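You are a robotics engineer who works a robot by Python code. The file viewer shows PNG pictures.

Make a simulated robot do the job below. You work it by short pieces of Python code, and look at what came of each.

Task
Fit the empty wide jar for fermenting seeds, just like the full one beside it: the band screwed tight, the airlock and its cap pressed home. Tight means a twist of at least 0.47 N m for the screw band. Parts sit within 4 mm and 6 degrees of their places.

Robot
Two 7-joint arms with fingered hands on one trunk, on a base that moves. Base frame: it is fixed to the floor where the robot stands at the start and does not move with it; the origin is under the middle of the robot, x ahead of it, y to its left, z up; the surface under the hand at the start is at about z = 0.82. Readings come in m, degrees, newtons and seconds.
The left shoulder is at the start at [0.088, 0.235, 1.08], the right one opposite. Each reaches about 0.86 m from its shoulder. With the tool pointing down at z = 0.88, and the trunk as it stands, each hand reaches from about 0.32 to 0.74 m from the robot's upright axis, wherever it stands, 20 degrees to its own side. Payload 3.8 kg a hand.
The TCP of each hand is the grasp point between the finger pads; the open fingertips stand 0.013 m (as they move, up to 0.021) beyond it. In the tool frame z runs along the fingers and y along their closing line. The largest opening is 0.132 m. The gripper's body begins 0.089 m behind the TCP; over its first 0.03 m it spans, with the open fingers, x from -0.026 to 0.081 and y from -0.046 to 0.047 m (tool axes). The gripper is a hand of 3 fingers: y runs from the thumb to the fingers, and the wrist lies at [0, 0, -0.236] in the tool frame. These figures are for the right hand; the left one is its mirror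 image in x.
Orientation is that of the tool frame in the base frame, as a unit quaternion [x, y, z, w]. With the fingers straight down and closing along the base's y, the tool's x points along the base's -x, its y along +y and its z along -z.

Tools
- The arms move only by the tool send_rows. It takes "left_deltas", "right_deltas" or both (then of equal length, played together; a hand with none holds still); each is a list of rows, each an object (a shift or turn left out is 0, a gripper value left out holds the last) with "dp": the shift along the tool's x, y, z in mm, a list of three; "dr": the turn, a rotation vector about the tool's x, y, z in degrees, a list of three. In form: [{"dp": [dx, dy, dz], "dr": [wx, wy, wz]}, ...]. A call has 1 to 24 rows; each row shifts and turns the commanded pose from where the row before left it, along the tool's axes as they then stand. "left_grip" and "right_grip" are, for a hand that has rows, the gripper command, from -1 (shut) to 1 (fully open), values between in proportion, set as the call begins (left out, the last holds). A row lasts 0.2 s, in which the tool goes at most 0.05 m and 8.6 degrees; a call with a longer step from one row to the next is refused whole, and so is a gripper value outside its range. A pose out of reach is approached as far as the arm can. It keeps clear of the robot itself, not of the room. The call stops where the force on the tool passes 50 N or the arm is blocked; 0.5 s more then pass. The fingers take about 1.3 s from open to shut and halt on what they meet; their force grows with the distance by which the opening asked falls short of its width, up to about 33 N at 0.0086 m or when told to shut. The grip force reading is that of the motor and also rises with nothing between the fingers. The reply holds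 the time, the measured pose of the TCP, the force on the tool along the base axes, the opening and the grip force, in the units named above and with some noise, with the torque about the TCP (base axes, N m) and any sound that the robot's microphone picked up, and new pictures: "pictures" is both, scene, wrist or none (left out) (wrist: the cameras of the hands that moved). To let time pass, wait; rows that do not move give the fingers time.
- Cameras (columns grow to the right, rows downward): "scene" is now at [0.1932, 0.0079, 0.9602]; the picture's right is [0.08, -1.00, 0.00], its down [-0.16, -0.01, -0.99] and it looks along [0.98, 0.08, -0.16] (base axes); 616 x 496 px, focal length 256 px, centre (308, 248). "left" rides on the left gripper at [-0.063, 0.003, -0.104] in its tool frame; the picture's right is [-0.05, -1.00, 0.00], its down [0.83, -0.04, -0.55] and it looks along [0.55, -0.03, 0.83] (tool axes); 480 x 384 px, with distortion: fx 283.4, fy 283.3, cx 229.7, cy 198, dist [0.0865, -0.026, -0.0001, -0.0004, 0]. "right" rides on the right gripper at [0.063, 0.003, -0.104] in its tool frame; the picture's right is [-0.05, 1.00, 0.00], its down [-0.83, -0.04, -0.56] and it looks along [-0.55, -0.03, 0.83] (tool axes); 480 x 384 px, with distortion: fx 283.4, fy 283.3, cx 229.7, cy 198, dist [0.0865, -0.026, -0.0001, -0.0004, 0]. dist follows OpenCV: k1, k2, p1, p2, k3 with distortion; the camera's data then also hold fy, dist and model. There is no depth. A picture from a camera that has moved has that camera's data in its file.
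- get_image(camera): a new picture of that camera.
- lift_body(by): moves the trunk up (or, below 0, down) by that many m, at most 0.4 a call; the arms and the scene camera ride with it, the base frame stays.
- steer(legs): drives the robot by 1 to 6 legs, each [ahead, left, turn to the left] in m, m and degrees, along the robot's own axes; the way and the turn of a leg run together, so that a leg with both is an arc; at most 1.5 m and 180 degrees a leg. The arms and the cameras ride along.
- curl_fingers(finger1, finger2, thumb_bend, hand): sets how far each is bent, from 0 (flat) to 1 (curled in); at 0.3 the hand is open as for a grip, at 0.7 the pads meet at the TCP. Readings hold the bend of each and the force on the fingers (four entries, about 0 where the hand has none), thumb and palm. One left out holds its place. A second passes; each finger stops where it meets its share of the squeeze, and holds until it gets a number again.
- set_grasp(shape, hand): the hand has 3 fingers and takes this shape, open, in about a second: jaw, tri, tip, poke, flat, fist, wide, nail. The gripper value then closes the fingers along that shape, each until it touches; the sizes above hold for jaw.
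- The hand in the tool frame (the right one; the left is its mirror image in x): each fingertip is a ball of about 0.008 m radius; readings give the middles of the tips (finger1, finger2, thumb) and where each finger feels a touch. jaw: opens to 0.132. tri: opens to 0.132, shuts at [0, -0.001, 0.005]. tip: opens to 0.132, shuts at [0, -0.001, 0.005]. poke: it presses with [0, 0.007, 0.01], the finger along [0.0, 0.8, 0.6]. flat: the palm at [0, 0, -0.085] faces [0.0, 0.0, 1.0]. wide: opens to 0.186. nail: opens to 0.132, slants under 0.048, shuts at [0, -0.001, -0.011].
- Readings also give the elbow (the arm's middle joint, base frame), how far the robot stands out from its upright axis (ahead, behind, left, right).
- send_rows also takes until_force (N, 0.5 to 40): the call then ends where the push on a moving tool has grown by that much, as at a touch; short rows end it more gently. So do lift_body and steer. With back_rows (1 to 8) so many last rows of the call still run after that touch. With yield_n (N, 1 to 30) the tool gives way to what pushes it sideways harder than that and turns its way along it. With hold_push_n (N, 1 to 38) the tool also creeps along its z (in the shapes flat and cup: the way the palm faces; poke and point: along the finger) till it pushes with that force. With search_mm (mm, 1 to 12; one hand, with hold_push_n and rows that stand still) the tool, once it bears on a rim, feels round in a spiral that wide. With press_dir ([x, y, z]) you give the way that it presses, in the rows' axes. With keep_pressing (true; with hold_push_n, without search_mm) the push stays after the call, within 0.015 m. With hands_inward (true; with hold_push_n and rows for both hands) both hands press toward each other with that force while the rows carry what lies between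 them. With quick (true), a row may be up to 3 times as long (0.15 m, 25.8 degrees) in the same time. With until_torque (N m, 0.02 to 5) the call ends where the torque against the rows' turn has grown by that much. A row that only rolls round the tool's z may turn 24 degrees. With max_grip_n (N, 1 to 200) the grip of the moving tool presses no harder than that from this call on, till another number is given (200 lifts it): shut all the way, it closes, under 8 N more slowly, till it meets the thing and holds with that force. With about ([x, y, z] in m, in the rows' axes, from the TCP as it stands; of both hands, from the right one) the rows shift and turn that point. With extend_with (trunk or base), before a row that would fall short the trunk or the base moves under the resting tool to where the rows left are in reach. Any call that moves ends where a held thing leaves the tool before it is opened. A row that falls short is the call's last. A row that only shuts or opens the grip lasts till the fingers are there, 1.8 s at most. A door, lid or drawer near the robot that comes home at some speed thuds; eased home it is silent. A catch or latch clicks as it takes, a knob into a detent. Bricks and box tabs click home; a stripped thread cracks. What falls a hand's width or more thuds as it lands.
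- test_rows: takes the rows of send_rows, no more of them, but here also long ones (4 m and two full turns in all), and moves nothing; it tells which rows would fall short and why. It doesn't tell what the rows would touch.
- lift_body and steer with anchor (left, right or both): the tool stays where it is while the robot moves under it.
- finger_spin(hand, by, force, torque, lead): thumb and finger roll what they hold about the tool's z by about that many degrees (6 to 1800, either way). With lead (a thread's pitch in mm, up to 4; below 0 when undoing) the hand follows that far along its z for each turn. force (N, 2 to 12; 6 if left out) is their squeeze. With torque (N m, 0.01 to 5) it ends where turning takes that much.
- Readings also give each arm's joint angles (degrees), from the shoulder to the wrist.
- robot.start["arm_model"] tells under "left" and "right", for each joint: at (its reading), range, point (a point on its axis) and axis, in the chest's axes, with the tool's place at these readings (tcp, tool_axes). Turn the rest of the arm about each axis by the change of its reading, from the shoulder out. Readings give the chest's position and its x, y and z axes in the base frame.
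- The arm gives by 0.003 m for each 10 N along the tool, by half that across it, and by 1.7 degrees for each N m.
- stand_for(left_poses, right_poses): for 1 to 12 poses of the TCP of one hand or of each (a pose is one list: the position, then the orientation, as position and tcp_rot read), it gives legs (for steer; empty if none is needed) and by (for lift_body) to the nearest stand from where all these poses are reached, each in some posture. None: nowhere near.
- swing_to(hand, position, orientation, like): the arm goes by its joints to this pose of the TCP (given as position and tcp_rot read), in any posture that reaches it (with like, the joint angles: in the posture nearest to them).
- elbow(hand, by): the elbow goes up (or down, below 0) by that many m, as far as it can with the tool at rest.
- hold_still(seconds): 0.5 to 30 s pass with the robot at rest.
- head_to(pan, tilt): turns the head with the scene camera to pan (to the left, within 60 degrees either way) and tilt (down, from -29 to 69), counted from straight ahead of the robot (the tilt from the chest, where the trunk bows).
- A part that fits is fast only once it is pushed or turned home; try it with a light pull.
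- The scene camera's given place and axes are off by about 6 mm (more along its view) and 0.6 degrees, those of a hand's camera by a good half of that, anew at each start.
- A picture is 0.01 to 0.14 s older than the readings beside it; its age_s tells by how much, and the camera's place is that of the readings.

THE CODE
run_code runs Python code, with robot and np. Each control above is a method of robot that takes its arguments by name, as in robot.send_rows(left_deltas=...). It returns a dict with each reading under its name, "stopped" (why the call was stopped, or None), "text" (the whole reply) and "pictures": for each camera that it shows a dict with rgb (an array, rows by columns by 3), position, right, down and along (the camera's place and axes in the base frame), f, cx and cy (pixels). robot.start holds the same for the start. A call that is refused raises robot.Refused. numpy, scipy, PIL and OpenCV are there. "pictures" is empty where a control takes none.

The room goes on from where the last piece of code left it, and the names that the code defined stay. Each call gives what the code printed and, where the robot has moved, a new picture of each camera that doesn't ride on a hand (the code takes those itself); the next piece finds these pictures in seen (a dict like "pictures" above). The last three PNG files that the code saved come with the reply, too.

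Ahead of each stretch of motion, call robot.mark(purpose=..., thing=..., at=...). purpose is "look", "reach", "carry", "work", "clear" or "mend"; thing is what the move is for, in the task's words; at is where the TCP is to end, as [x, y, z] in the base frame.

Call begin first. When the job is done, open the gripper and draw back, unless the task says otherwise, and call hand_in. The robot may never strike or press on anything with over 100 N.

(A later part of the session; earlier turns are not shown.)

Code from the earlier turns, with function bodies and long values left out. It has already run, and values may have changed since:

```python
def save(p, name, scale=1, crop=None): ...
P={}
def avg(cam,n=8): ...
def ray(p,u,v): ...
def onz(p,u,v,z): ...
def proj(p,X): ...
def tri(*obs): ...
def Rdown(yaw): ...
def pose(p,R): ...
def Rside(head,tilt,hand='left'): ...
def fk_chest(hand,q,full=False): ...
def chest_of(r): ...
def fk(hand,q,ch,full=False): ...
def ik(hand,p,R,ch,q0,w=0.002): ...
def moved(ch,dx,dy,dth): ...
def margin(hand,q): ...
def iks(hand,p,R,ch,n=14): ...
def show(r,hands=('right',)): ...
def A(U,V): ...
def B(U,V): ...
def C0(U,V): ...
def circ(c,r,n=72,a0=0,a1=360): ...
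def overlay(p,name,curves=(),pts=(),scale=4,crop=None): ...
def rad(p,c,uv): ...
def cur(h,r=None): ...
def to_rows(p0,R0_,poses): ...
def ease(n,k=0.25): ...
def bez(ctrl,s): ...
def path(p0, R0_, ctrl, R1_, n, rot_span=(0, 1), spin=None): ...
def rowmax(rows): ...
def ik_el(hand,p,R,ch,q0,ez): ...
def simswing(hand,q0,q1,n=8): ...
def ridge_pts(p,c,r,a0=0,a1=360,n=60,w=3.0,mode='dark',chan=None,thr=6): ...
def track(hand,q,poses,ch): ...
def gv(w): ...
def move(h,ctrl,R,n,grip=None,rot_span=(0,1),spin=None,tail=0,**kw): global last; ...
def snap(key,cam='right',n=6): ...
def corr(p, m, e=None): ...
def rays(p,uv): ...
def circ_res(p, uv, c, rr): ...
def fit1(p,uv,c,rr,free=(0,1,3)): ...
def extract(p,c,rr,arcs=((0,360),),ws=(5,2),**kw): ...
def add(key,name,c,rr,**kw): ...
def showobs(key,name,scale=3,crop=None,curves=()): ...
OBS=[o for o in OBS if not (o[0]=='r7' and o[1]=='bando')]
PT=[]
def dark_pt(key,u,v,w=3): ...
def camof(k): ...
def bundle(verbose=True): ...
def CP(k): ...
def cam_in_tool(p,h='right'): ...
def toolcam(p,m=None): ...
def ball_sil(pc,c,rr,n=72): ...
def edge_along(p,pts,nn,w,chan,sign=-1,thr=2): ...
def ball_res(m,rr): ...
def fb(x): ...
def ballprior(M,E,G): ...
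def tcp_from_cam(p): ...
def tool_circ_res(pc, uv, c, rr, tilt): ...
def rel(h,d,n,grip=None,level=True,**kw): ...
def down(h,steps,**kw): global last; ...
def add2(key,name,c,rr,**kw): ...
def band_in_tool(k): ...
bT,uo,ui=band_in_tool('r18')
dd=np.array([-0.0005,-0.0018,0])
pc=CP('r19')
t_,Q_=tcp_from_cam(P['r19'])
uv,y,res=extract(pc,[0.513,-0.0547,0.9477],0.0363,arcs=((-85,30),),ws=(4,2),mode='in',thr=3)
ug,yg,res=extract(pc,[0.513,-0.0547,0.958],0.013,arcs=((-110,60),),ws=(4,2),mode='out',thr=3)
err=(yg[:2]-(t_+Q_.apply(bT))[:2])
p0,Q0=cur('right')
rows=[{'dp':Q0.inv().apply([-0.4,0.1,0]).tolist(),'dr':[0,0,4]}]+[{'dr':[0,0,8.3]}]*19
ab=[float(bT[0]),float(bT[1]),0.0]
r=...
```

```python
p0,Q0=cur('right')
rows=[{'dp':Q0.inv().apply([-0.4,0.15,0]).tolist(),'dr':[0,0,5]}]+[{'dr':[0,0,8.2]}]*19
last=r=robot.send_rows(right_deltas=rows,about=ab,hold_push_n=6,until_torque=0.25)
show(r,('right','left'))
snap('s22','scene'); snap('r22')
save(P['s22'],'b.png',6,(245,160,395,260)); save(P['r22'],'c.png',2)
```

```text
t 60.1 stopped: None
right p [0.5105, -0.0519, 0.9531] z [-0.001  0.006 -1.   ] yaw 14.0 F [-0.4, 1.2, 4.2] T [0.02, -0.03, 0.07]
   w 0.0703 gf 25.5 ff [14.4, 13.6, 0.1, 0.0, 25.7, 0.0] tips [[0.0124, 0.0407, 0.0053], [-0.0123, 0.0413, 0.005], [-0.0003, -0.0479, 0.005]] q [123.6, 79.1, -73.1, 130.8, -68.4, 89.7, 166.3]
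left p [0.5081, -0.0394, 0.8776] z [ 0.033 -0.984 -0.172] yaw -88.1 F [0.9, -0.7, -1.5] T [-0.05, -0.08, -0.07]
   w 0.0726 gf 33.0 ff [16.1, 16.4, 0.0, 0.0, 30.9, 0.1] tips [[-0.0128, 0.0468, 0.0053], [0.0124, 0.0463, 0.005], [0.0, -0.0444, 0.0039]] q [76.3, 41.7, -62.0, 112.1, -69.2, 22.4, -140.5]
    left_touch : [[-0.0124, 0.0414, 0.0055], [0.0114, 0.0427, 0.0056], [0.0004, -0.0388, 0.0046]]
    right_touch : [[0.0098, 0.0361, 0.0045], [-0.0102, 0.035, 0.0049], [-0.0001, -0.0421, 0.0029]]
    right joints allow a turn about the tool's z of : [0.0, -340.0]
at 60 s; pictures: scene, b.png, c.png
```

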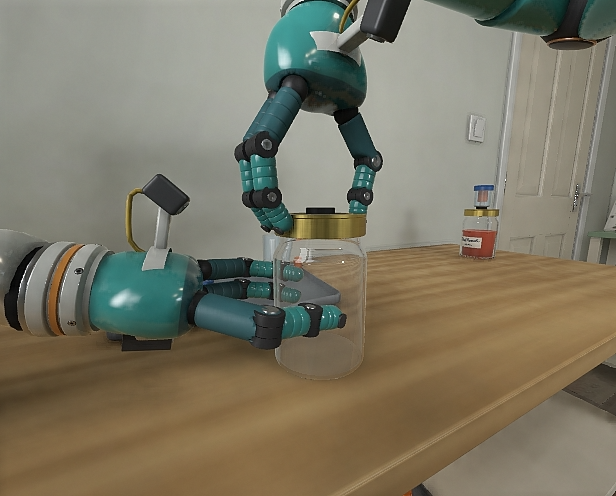

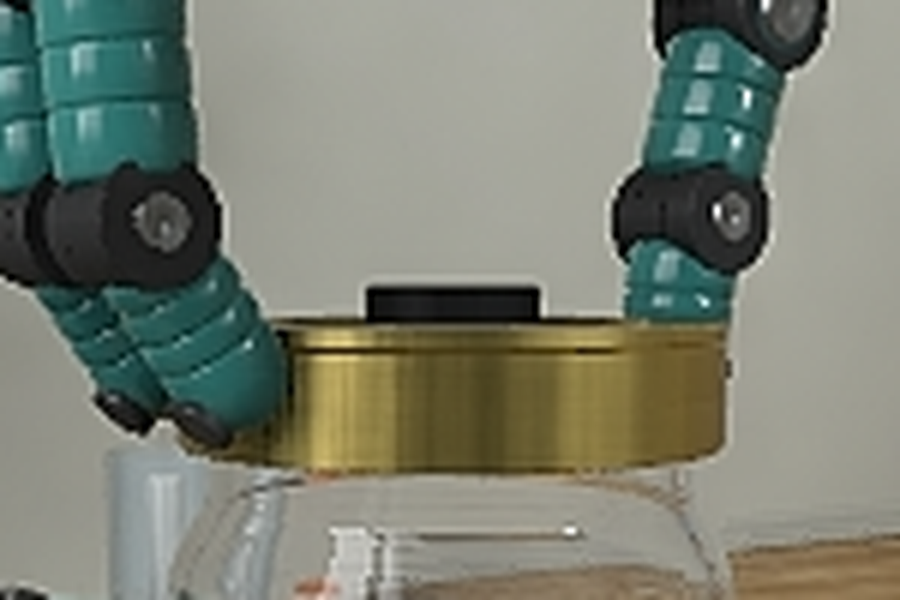

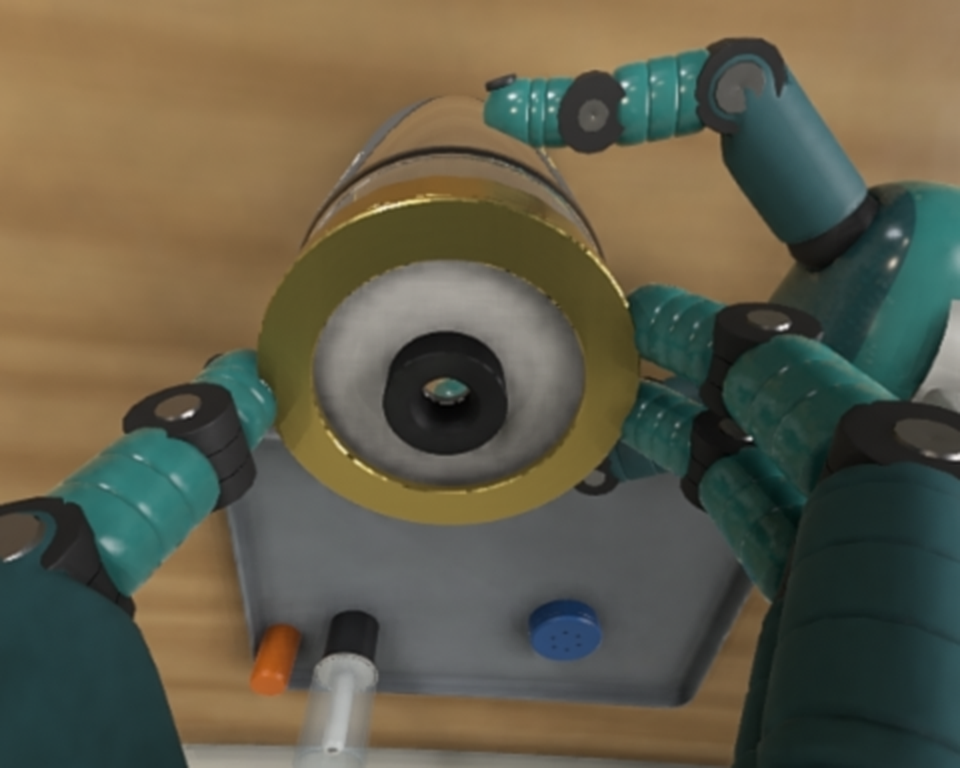

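```python
rows=[{}, {}, {'dp':[float(bT[0]*1000),float(bT[1]*1000),-1.0],'dr':[0,0,-4]}]+[{'dr':[0,0,-a]} for a in (14,22,23,23,23,23,23,20,12,5)]
last=r=robot.send_rows(right_deltas=rows,right_grip=gv(0.098))
show(r,('right','left'))
snap('r23'); snap('s23','scene',4)
bT2,uo,ui=band_in_tool('r23')
save(P['r23'],'c.png',2)
```

```text
t 64.8 stopped: None
right p [0.5118, -0.0558, 0.9495] z [-0.004  0.001 -1.   ] yaw -154.3 F [1.0, -0.3, 0.4] T [0.03, 0.01, -0.02]
   w 0.0942 gf 0.1 ff [0.0, 0.1, 0.0, 0.0, 0.0, 0.1] tips [[0.0117, 0.0564, 0.0054], [-0.0124, 0.0569, 0.0054], [0.0, -0.058, 0.0044]] q [109.0, 75.7, -56.0, 130.4, -71.3, 98.2, -22.9]
left p [0.5082, -0.0391, 0.8776] z [ 0.034 -0.984 -0.173] yaw -87.7 F [0.2, 0.5, 0.1] T [0.0, -0.08, -0.01]
   w 0.0726 gf 32.7 ff [15.8, 16.6, 0.0, 0.1, 31.5, 0.0] tips [[-0.0128, 0.0468, 0.0053], [0.0124, 0.0463, 0.005], [0.0, -0.0444, 0.0039]] q [75.9, 41.6, -62.0, 111.9, -69.1, 22.4, -140.9]
    left_touch : [[-0.0118, 0.0416, 0.0057], [0.0104, 0.0411, 0.0059], [0.0002, -0.0393, 0.0056]]
    right joints allow a turn about the tool's z of : [200.0, -150.0]
r23 band in tool [-0.104  -1.9757 -3.0657] 0.17898311872317635 with tilt [-0.028  -1.9521 -3.2415  0.054   0.2154] 0.16751667213999846 23 25
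at 65 s; pictures: scene, c.png
```

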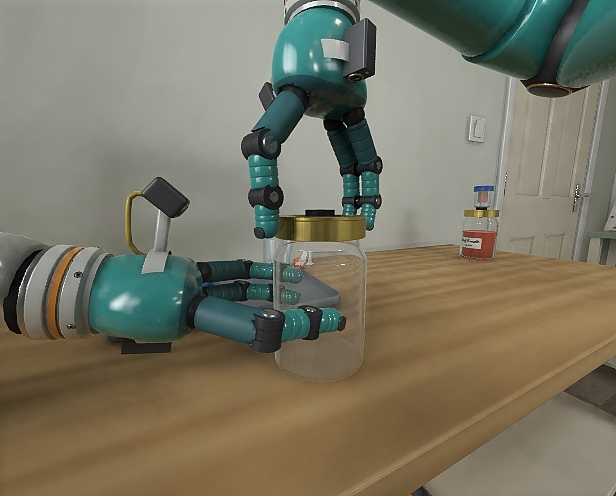

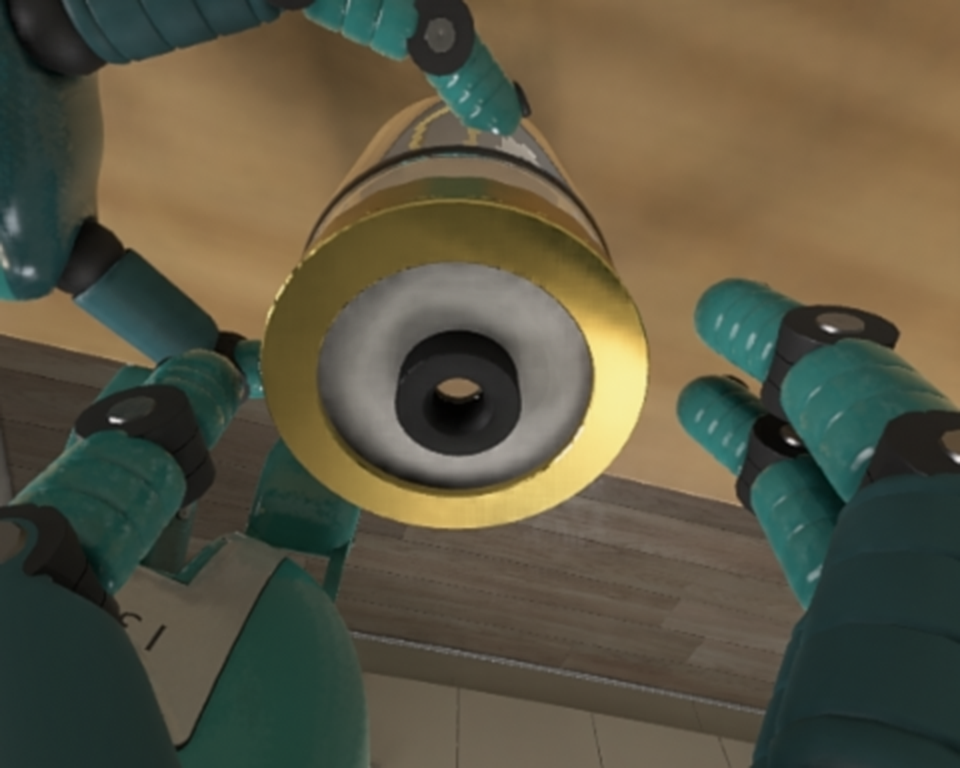

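```python
last=r=robot.send_rows(right_deltas=[{'dp':[0,-1.0,0]}],right_grip=-1,max_grip_n=28)
show(r)
snap('r24',n=4); bT2,uo,ui=band_in_tool('r24')
ab=[float(bT2[0]),float(bT2[1]),0.0]
last=r=robot.send_rows(right_deltas=[{'dr':[0,0,4]}]+[{'dr':[0,0,7]}]*23,about=ab,hold_push_n=5,until_torque=0.3)
show(r,('right','left'))
snap('s25','scene'); snap('r25')
save(P['s25'],'b.png',6,(245,160,395,260)); save(P['r25'],'c.png',2)
```

```text
t 65.5 stopped: None
right p [0.5121, -0.0538, 0.951] z [-0.002  0.002 -1.   ] yaw -154.3 F [-0.7, 1.4, 0.5] T [-0.04, -0.01, 0.03]
   w 0.0872 gf 0.1 ff [0.0, 0.0, 0.0, 0.0, 0.0, 0.1] tips [[0.0121, 0.0494, 0.0043], [-0.0122, 0.0497, 0.0048], [0.0002, -0.0498, 0.004]] q [109.2, 75.5, -56.0, 130.3, -71.2, 98.3, -22.6]
    left_touch : [[-0.0123, 0.0416, 0.0064], [0.0112, 0.0406, 0.0064], [0.0, -0.0386, 0.0052]]
    right joints allow a turn about the tool's z of : [200.0, -150.0]
r24 band in tool [-0.7627 -0.852  -2.829 ] 0.16211432116257443 with tilt [-0.6983 -0.8453 -2.9753 -0.0209  0.1806] 0.15309840754449835 23 25
t 71.2 stopped: stopped in row 24 (right hand): the torque grew by the amount asked; the commanded pose is now the measured one
right p [0.5079, -0.0541, 0.9485] z [-0.014  0.011 -1.   ] yaw 48.3 F [-0.6, 0.3, 1.6] T [0.09, 0.05, -0.22]
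   w 0.0689 gf 27.6 ff [0.0, 0.1, 0.0, 0.0, 0.6, 0.0] tips [[0.0108, 0.0408, 0.005], [-0.0124, 0.0421, 0.0047], [0.0004, -0.0466, 0.0026]] q [115.0, 77.9, -64.1, 131.1, -69.8, 93.1, 133.3]
left p [0.5092, -0.0397, 0.8779] z [ 0.038 -0.984 -0.173] yaw -87.6 F [-0.2, -0.5, -0.3] T [-0.01, -0.09, 0.19]
   w 0.0722 gf 33.5 ff [15.7, 16.4, 0.0, 0.0, 31.2, 0.0] tips [[-0.0122, 0.0459, 0.0047], [0.0127, 0.0456, 0.0051], [-0.0001, -0.0456, 0.0041]] q [76.0, 41.9, -62.3, 112.3, -69.5, 21.8, -140.3]
    left_touch : [[-0.012, 0.0413, 0.0054], [0.0109, 0.0412, 0.0057], [-0.0005, -0.0388, 0.0051]]
    right_touch : [None, None, [-0.0002, -0.0398, 0.0032]]
    right joints allow a turn about the tool's z of : [40.0, -310.0]
    stopped in row 24 (right hand) : the torque grew by the amount asked; the commanded pose is now the measured one
at 71 s; pictures: scene, b.png, c.png
```

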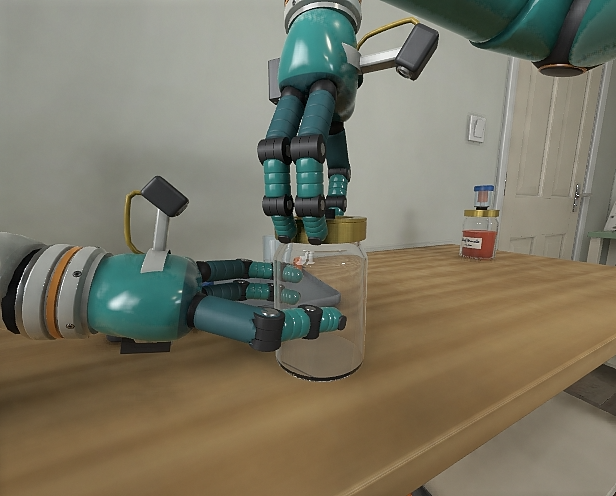

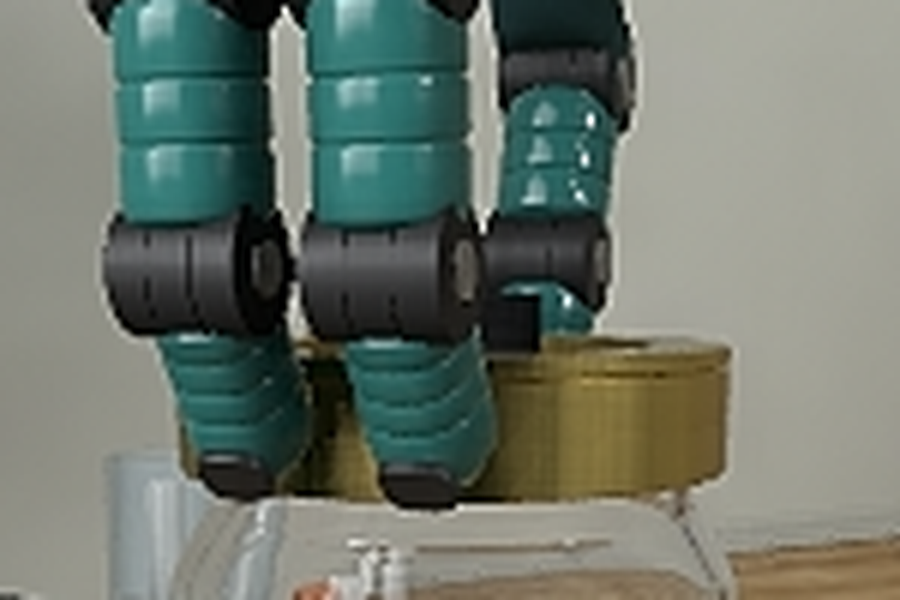

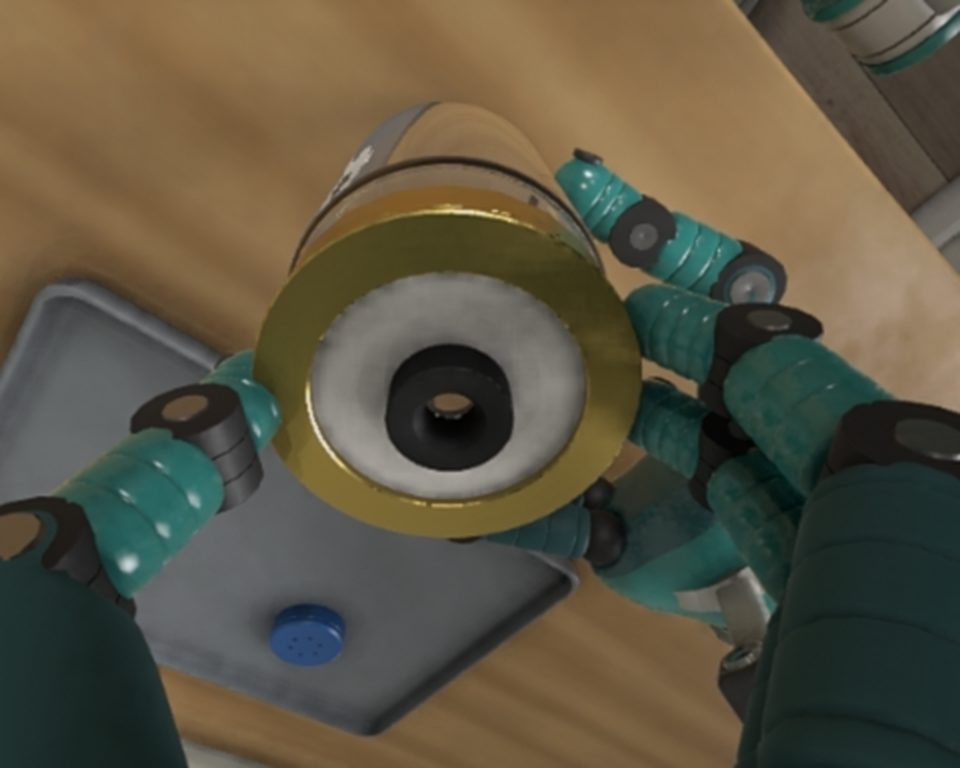

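```python
print(r['text'])
last=r=robot.hold_still(seconds=0.5)
show(r,('right','left'))
bT3,uo,ui=band_in_tool('r25')
```

```text
time_s: 71.2
left_position: [0.5092, -0.0397, 0.8779]
left_tcp_rot: [0.531, 0.552, -0.446, 0.463]
left_force: [-0.2, -0.5, -0.3]
left_torque: [-0.01, -0.09, 0.19]
left_grip_width: 0.0722
left_grip_force: 33.5
left_shape: jaw
left_bend: [0.47, 0.48, 0.49]
left_finger forces: [15.7, 16.4, 0.0, 0.0, 31.2, 0.0]
left_fingertips: [[-0.0122, 0.0459, 0.0047], [0.0127, 0.0456, 0.0051], [-0.0001, -0.0456, 0.0041]]
left_touch: [[-0.012, 0.0413, 0.0054], [0.0109, 0.0412, 0.0057], [-0.0005, -0.0388, 0.0051]]
left_joint angles: [76.0, 41.9, -62.3, 112.3, -69.5, 21.8, -140.3]
left_elbow: [0.3815, 0.4658, 0.9132]
right_position: [0.5079, -0.0541, 0.9485]
right_tcp_rot: [-0.409, 0.912, 0.008, -0.004]
right_force: [-0.6, 0.3, 1.6]
right_torque: [0.09, 0.05, -0.22]
right_grip_width: 0.0689
right_grip_force: 27.6
right_shape: jaw
right_bend: [0.5, 0.49, 0.48]
right_finger forces: [0.0, 0.1, 0.0, 0.0, 0.6, 0.0]
right_fingertips: [[0.0108, 0.0408, 0.005], [-0.0124, 0.0421, 0.0047], [0.0004, -0.0466, 0.0026]]
right_touch: [-, -, [-0.0002, -0.0398, 0.0032]]
right_joint angles: [115.0, 77.9, -64.1, 131.1, -69.8, 93.1, 133.3]
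right_elbow: [0.4942, -0.3538, 1.1518]
right joints allow a turn about the tool's z of: [40.0, -310.0]
trunk travel left (down, up): [-0.374, 0.107]
robot x, y, heading: [0.1112, 0.0499, 9.9]
stands out: [0.465, 0.28, 0.424, 0.528]
chest position: [0.151, 0.0574, 1.0739]
chest axes: [[0.8779, 0.1587, -0.4519], [-0.1779, 0.9841, 0.0001], [0.4447, 0.0803, 0.8921]]
head pan, tilt: [-30.1, 9.4]
stopped in row 24 (right hand): the torque grew by the amount asked; the commanded pose is now the measured one
t 71.7 stopped: None
right p [0.5081, -0.0539, 0.9485] z [-0.014  0.011 -1.   ] yaw 48.3 F [2.2, 1.2, 0.6] T [0.12, 0.11, -0.27]
   w 0.0692 gf 28.3 ff [0.1, 0.0, 0.0, 0.0, 0.3, 0.0] tips [[0.0108, 0.0408, 0.005], [-0.0124, 0.0421, 0.0047], [0.0004, -0.0466, 0.0026]] q [115.0, 77.9, -64.1, 131.1, -69.8, 93.1, 133.5]
left p [0.5094, -0.0398, 0.8779] z [ 0.04  -0.984 -0.173] yaw -88.2 F [-1.8, 0.1, -0.4] T [-0.01, -0.11, 0.27]
   w 0.0722 gf 32.9 ff [15.2, 16.1, 0.0, 0.0, 31.6, 0.1] tips [[-0.0122, 0.0459, 0.0047], [0.0127, 0.0456, 0.0051], [-0.0001, -0.0456, 0.0041]] q [76.1, 41.9, -62.4, 112.3, -69.8, 21.6, -140.1]
    left_mean force : [-1.09, -0.46, -0.91]
    left_touch : [[-0.0122, 0.0405, 0.0068], [0.0114, 0.0402, 0.0064], [0.0, -0.0389, 0.0048]]
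    right_mean force : [0.8, 0.78, 0.66]
r25 band in tool [-1.4632 -3.3962 -4.6536] 0.484955861763839 with tilt [-1.581  -3.3419 -4.4025  1.1147 -0.1612] 0.13405958367494414 23 25
at 72 s; pictures: scene
```

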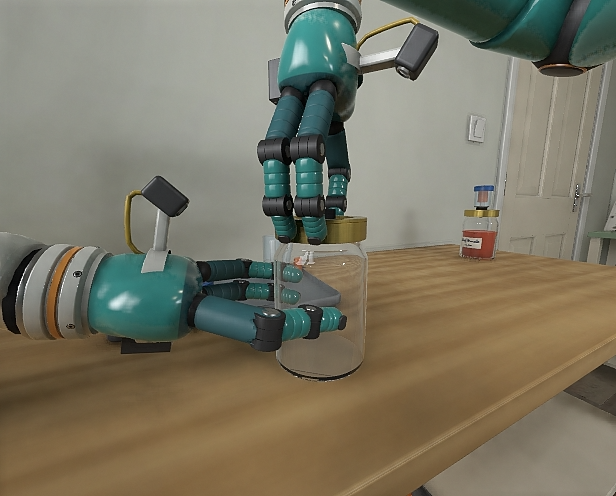

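```python
ab=[float(bT3[0]),float(bT3[1]),0.0]
def twist(a,n,guard):
    global last
    last=robot.send_rows(right_deltas=[{'dr':[0,0,a/n]}]*n,about=ab,until_torque=guard)
    r=last; print('t',r['time_s'],r['stopped'],'Tz right',r['right_torque'],'left',r['left_torque'],'F',r['right_force'],'q7',r['right_joint angles'][6],'ff',r['right_finger forces'],'w',r['right_grip_width'],[ (k,v) for k,v in r.items() if 'sound' in k or 'heard' in k])
    return r
r=twist(5,4,1.0)
while r['right_torque'][2]<0.3 and not r['stopped'] and r['right_joint angles'][6]<160:
    r=twist(4,3,0.75-r['right_torque'][2])
show(r,('right','left'))
```

```text
t 73.0 None Tz right [0.13, 0.23, 0.43] left [0.0, -0.14, -0.37] F [0.2, 1.3, -0.3] q7 137.0 ff [0.1, 0.0, 0.0, 0.0, 1.4, 0.1] w 0.0674 []
t 73.0 stopped: None
right p [0.5086, -0.0542, 0.9473] z [-0.017  0.01  -1.   ] yaw 44.4 F [0.2, 1.3, -0.3] T [0.13, 0.23, 0.43]
   w 0.0674 gf 28.8 ff [0.1, 0.0, 0.0, 0.0, 1.4, 0.1] tips [[0.0115, 0.0424, 0.005], [-0.0121, 0.0408, 0.004], [-0.0005, -0.0445, 0.0026]] q [115.1, 77.9, -64.4, 131.0, -69.8, 93.0, 137.0]
left p [0.5087, -0.0402, 0.878] z [ 0.024 -0.984 -0.175] yaw -89.3 F [-0.8, -1.2, -1.4] T [0.0, -0.14, -0.37]
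   w 0.0722 gf 32.9 ff [14.7, 15.9, 0.0, 0.1, 32.7, 0.1] tips [[-0.0122, 0.0459, 0.0047], [0.0127, 0.0456, 0.0051], [-0.0001, -0.0456, 0.0041]] q [75.7, 41.3, -61.4, 111.7, -68.6, 23.3, -141.7]
    left_touch : [[-0.012, 0.0412, 0.0064], [0.0106, 0.04, 0.0064], [-0.0001, -0.0388, 0.0054]]
    right_touch : [None, None, [0.0001, -0.039, 0.0027]]
    right joints allow a turn about the tool's z of : [30.0, -310.0]
at 73 s; pictures: scene
```

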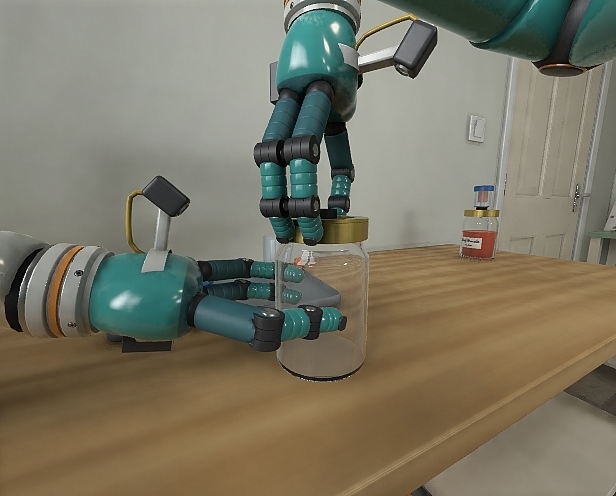

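```python
snap('r26'); snap('s26','scene'); snap('l26','left')
save(P['r26'],'a.png',5,(90,80,390,290)); save(P['s26'],'b.png',8,(250,180,390,270)); save(P['l26'],'c.png',2)
b4,uo,ui=band_in_tool('r26')
```

```text
r26 band in tool [ 0.3088 -2.7396 -5.6655] 0.5494365609255702 with tilt [ 0.0268 -2.7166 -5.0238  1.1369 -0.6544] 0.1814822745984331 23 25
at 73 s; pictures: a.png, b.png, c.png
```

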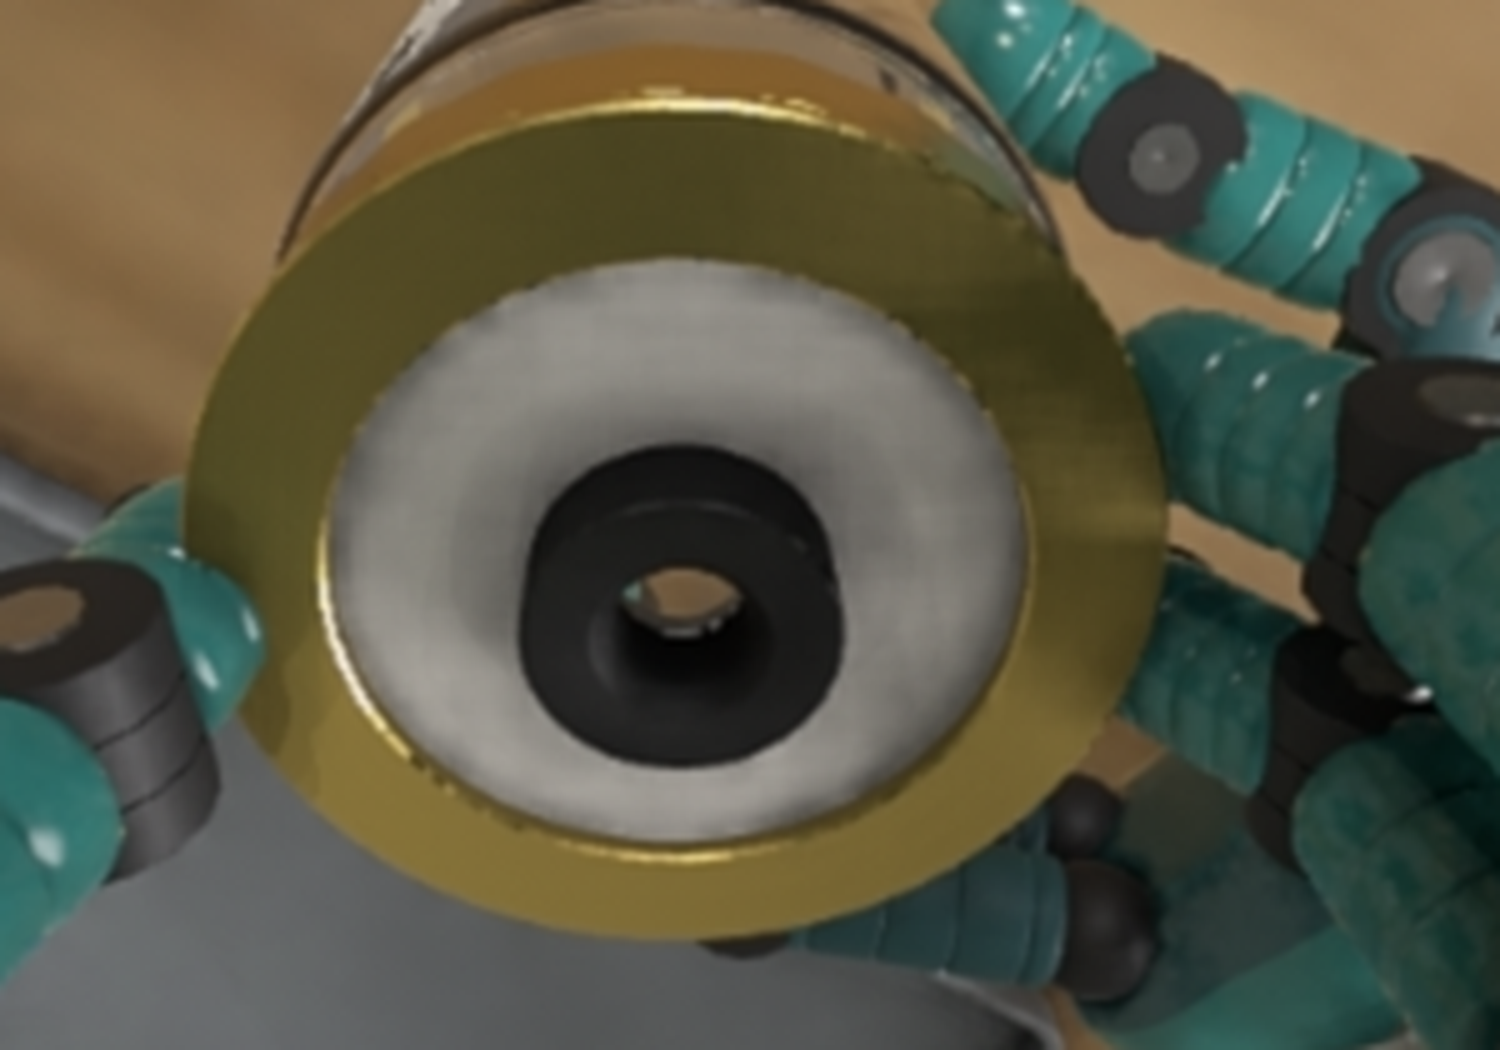

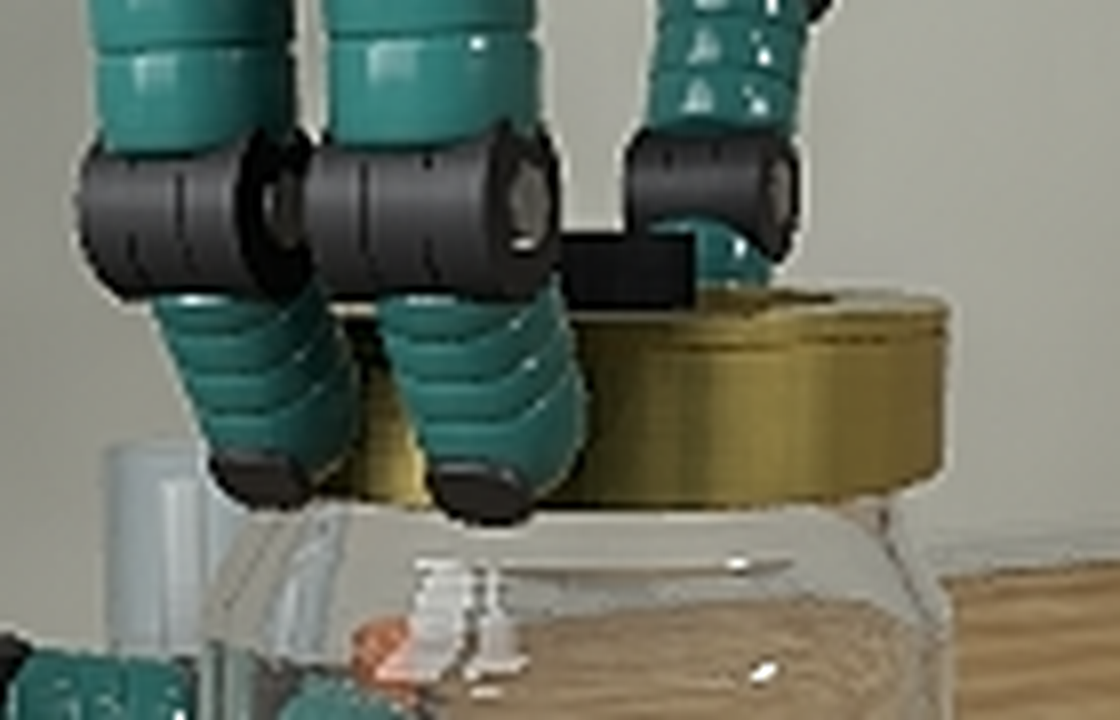

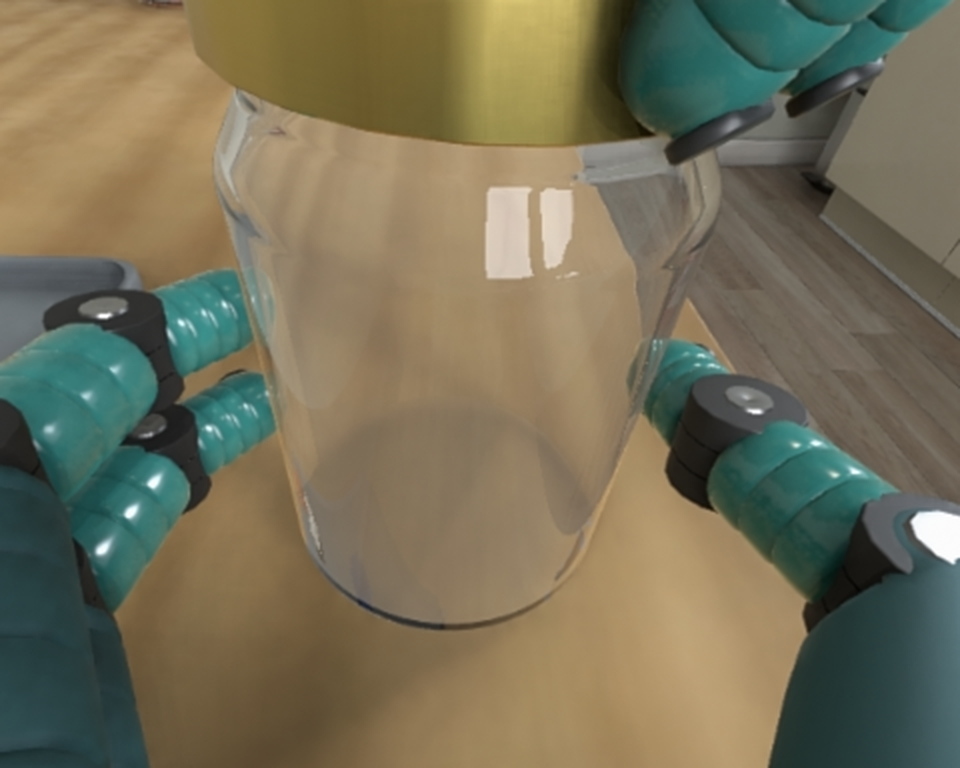

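```python
ab=[float(b4[0]),float(b4[1]),0.0]
for i in range(5):
    r=twist(2.4,3,0.55)
    if r['stopped'] or min(r['right_torque'][2],-r['left_torque'][2])>0.62: break
show(r,('right','left'))
```

```text
t 74.0 None Tz right [0.15, 0.18, 0.52] left [-0.01, -0.19, -0.57] F [0.1, 0.5, 1.2] q7 138.9 ff [0.0, 0.0, 0.0, 0.0, 0.1, 0.0] w 0.0696 []
t 75.0 None Tz right [0.06, 0.05, 0.97] left [-0.02, -0.01, -0.95] F [-0.8, 0.2, 0.2] q7 141.4 ff [0.3, 0.0, 0.1, 0.0, 0.3, 0.0] w 0.0668 []
t 75.0 stopped: None
right p [0.5083, -0.0537, 0.9478] z [-0.009  0.007 -1.   ] yaw 40.5 F [-0.8, 0.2, 0.2] T [0.06, 0.05, 0.97]
   w 0.0668 gf 28.7 ff [0.3, 0.0, 0.1, 0.0, 0.3, 0.0] tips [[0.0129, 0.0399, 0.0049], [-0.0115, 0.0423, 0.0051], [-0.0005, -0.045, 0.0025]] q [115.5, 77.8, -64.6, 131.3, -70.0, 93.0, 141.4]
left p [0.5085, -0.04, 0.8782] z [ 0.007 -0.985 -0.17 ] yaw -89.5 F [0.7, 1.3, -0.9] T [-0.02, -0.01, -0.95]
   w 0.0721 gf 32.4 ff [14.9, 15.9, 0.0, 0.1, 33.9, 0.0] tips [[-0.0122, 0.0459, 0.0047], [0.0122, 0.047, 0.0047], [0.0, -0.0446, 0.0033]] q [75.2, 40.9, -60.5, 111.0, -67.2, 25.1, -143.3]
    left_touch : [[-0.0114, 0.0406, 0.0061], [0.0106, 0.0414, 0.0054], [-0.0007, -0.0387, 0.0044]]
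    right joints allow a turn about the tool's z of : [30.0, -320.0]
at 75 s; pictures: scene
```

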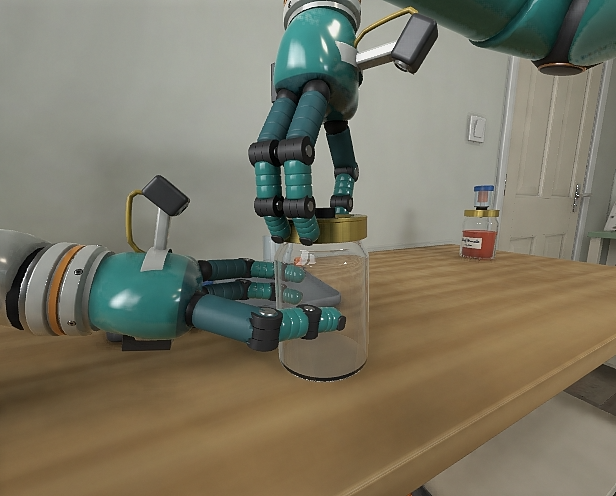

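```python
last=r=robot.send_rows(right_deltas=[{'dr':[0,0,-1.0]}]*2+[{}]*3,about=ab,right_grip=-1,max_grip_n=16)
show(r,('right','left'))
```

```text
t 76.1 stopped: None
right p [0.5079, -0.0529, 0.9474] z [-0.016  0.013 -1.   ] yaw 41.6 F [1.3, -0.2, 0.8] T [0.01, -0.01, 0.1]
   w 0.0687 gf 16.0 ff [4.4, 4.3, 0.0, 0.1, 9.5, 0.0] tips [[0.0119, 0.0407, 0.0052], [-0.0113, 0.0412, 0.0053], [-0.0002, -0.0459, 0.0037]] q [115.2, 77.9, -64.3, 131.1, -69.8, 92.9, 140.1]
left p [0.5107, -0.0395, 0.8786] z [ 0.026 -0.985 -0.173] yaw -89.3 F [-0.8, 0.6, 0.8] T [0.01, -0.15, -0.15]
   w 0.0715 gf 32.9 ff [14.6, 15.8, 0.1, 0.0, 31.6, 0.0] tips [[-0.0122, 0.0459, 0.0047], [0.0122, 0.0453, 0.0054], [0.0, -0.0446, 0.0033]] q [75.7, 41.4, -61.5, 111.7, -68.5, 23.3, -141.7]
    left_mean force : [-0.45, -0.76, -0.57]
    left_touch : [[-0.0119, 0.0405, 0.0063], [0.0111, 0.0419, 0.0054], [-0.0002, -0.0388, 0.0046]]
    right_mean force : [0.22, 0.78, 0.29]
    right_touch : [[0.0104, 0.0355, 0.005], [-0.0104, 0.0363, 0.0052], [0.0003, -0.0424, 0.0044]]
    right joints allow a turn about the tool's z of : [30.0, -320.0]
at 76 s; pictures: scene
```

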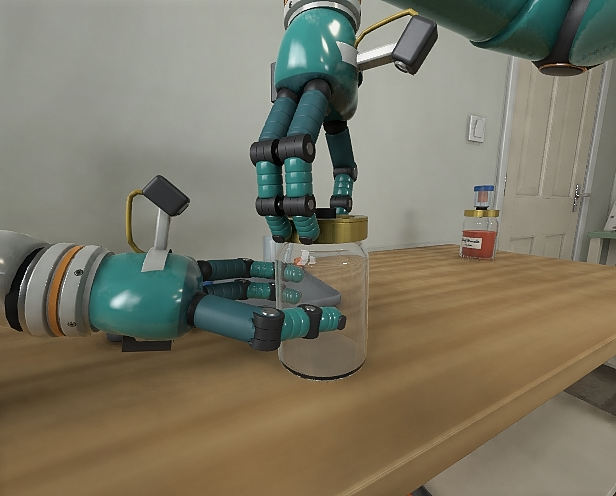

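```python
for i in range(4):
    r=twist(3.0 if i==0 else 1.8,3,0.6)
    print('   touch',r.get('right_touch'))
    if r['stopped'] or min(r['right_torque'][2],-r['left_torque'][2])>0.58: break
show(r,('right','left'))
```

```text
t 77.5 None Tz right [0.13, 0.14, 0.53] left [0.03, -0.04, -0.57] F [0.2, -0.4, 4.4] q7 142.7 ff [0.1, 0.0, 0.1, 0.0, 0.1, 0.0] w 0.0707 []
   touch None
t 78.5 None Tz right [0.13, 0.2, 0.63] left [0.01, -0.03, -0.55] F [-1.7, 1.1, 2.8] q7 144.2 ff [0.0, 0.1, 0.0, 0.0, 0.7, 0.0] w 0.0703 []
   touch [None, None, [-0.0009, -0.0384, 0.0039]]
t 79.5 None Tz right [0.15, 0.11, 0.27] left [0.0, -0.14, -0.29] F [2.4, 1.5, 4.1] q7 146.1 ff [0.0, 0.1, 0.0, 0.0, 0.0, 0.0] w 0.0714 []
   touch None
t 80.3 None Tz right [0.22, 0.07, 0.09] left [0.02, -0.26, -0.14] F [4.8, 4.1, 2.9] q7 148.5 ff [0.0, 0.1, 0.0, 0.1, 0.3, 0.0] w 0.0703 []
   touch [None, None, [-0.0001, -0.0393, 0.0042]]
t 80.3 stopped: None
right p [0.5099, -0.0511, 0.9482] z [-0.01   0.014 -1.   ] yaw 32.9 F [4.8, 4.1, 2.9] T [0.22, 0.07, 0.09]
   w 0.0703 gf 16.1 ff [0.0, 0.1, 0.0, 0.1, 0.3, 0.0] tips [[0.0124, 0.0419, 0.0049], [-0.0116, 0.0406, 0.0053], [0.0002, -0.047, 0.0045]] q [115.7, 78.0, -64.7, 130.9, -70.0, 92.7, 148.5]
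left p [0.5079, -0.0415, 0.8792] z [ 0.027 -0.985 -0.172] yaw -89.6 F [-4.8, -3.6, -0.5] T [0.02, -0.26, -0.14]
   w 0.0717 gf 33.3 ff [14.0, 14.6, 0.0, 0.0, 32.8, 0.0] tips [[-0.0117, 0.0444, 0.0045], [0.0122, 0.0453, 0.0054], [0.0, -0.0446, 0.0033]] q [75.9, 41.4, -61.8, 111.9, -68.8, 22.9, -141.4]
    left_touch : [[-0.0124, 0.0405, 0.0066], [0.0112, 0.0407, 0.0053], [-0.0002, -0.0394, 0.0047]]
    right_touch : [None, None, [-0.0001, -0.0393, 0.0042]]
    right joints allow a turn about the tool's z of : [20.0, -320.0]
at 80 s; pictures: scene
```

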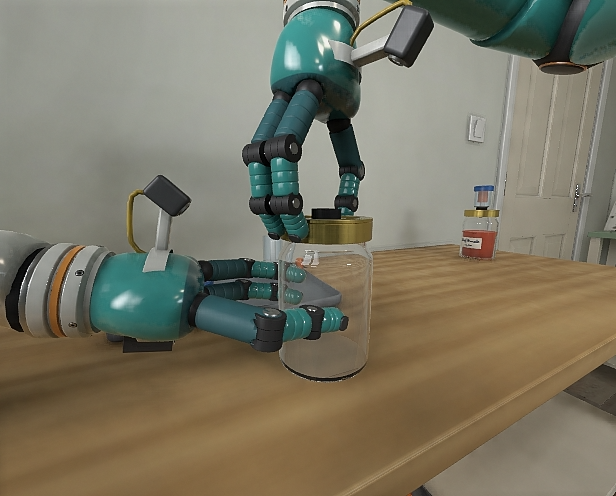

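```python
print(last['text'][-900:])
LOG=[]
if not hasattr(robot,'_wrapped'):
    pass
def SR(**a):
    global last
    last=robot.send_rows(**a); LOG.append(last)
    std=('time_s','left_','right_','trunk','robot x','stands','chest','head pan','right joints','left joints')
    for ln in last['text'].split('\n'):
        if not ln.startswith(std): print('   >>',ln)
    return last
robot.mark(purpose="mend", thing="screw band (grip afresh to check that it is tight)", at=[0.512,-0.055,0.951])
p0,Q0=cur('right')
tgt=np.array([0.5118,-0.055,0.9515]); Qn=Rdown(85)
ps=[(p0,Q0),(p0,Q0)]+path(p0,Q0,[tgt],Qn,8)
r=SR(right_deltas=to_rows(p0,Q0,ps),right_grip=gv(0.098))
show(r,('right','left'))
snap('r27'); snap('s27','scene'); snap('l27','left',4)
b5,uo,ui=band_in_tool('r27')
save(P['r27'],'a.png',4,(90,70,390,290)); save(P['s27'],'b.png',8,(250,180,390,270)); save(P['l27'],'c.png',2)
```

```text
_position: [0.5099, -0.0511, 0.9482]
right_tcp_rot: [-0.283, 0.959, 0.008, -0.003]
right_force: [4.8, 4.1, 2.9]
right_torque: [0.22, 0.07, 0.09]
right_grip_width: 0.0703
right_grip_force: 16.1
right_shape: jaw
right_bend: [0.5, 0.51, 0.47]
right_finger forces: [0.0, 0.1, 0.0, 0.1, 0.3, 0.0]
right_fingertips: [[0.0124, 0.0419, 0.0049], [-0.0116, 0.0406, 0.0053], [0.0002, -0.047, 0.0045]]
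right_touch: [-, -, [-0.0001, -0.0393, 0.0042]]
right_joint angles: [115.7, 78.0, -64.7, 130.9, -70.0, 92.7, 148.5]
right_elbow: [0.4924, -0.3539, 1.1571]
right joints allow a turn about the tool's z of: [20.0, -320.0]
trunk travel left (down, up): [-0.374, 0.107]
robot x, y, heading: [0.1112, 0.0499, 9.9]
stands out: [0.467, 0.28, 0.423, 0.527]
chest position: [0.1508, 0.0576, 1.0739]
chest axes: [[0.8779, 0.1587, -0.4518], [-0.1779, 0.984, -0.0001], [0.4445, 0.0805, 0.8921]]
head pan, tilt: [-30.1, 9.4]
t 84.0 stopped: None
right p [0.5112, -0.0584, 0.9503] z [-0.002 -0.007 -1.   ] yaw 84.7 F [0.1, 0.1, 0.0] T [0.0, -0.01, 0.02]
   w 0.0967 gf 0.1 ff [0.1, 0.0, 0.0, 0.1, 0.0, 0.1] tips [[0.0116, 0.0569, 0.0049], [-0.0113, 0.0558, 0.0054], [-0.0009, -0.0582, 0.0041]] q [113.4, 77.5, -60.9, 131.0, -70.3, 95.9, 97.4]
left p [0.5099, -0.0396, 0.879] z [ 0.035 -0.984 -0.175] yaw -86.4 F [0.6, 0.0, -0.9] T [0.0, 0.05, 0.03]
   w 0.0716 gf 33.0 ff [16.2, 15.9, 0.1, 0.0, 30.7, 0.0] tips [[-0.0117, 0.0444, 0.0045], [0.0122, 0.0453, 0.0054], [-0.0001, -0.0458, 0.0039]] q [76.4, 41.9, -62.0, 112.2, -69.2, 22.3, -140.1]
    left_touch : [[-0.0119, 0.0401, 0.0059], [0.011, 0.0402, 0.0052], [0.0, -0.0391, 0.0047]]
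    right joints allow a turn about the tool's z of : [70.0, -270.0]
r27 band in tool [-1.5651 -0.1691 -2.3059] 0.23167344564194509 with tilt [-1.7603 -0.1927 -1.8564 -0.1634 -0.5882] 0.14808264491508763 21 25
at 84 s; pictures: scene, a.png, b.png, c.png
```

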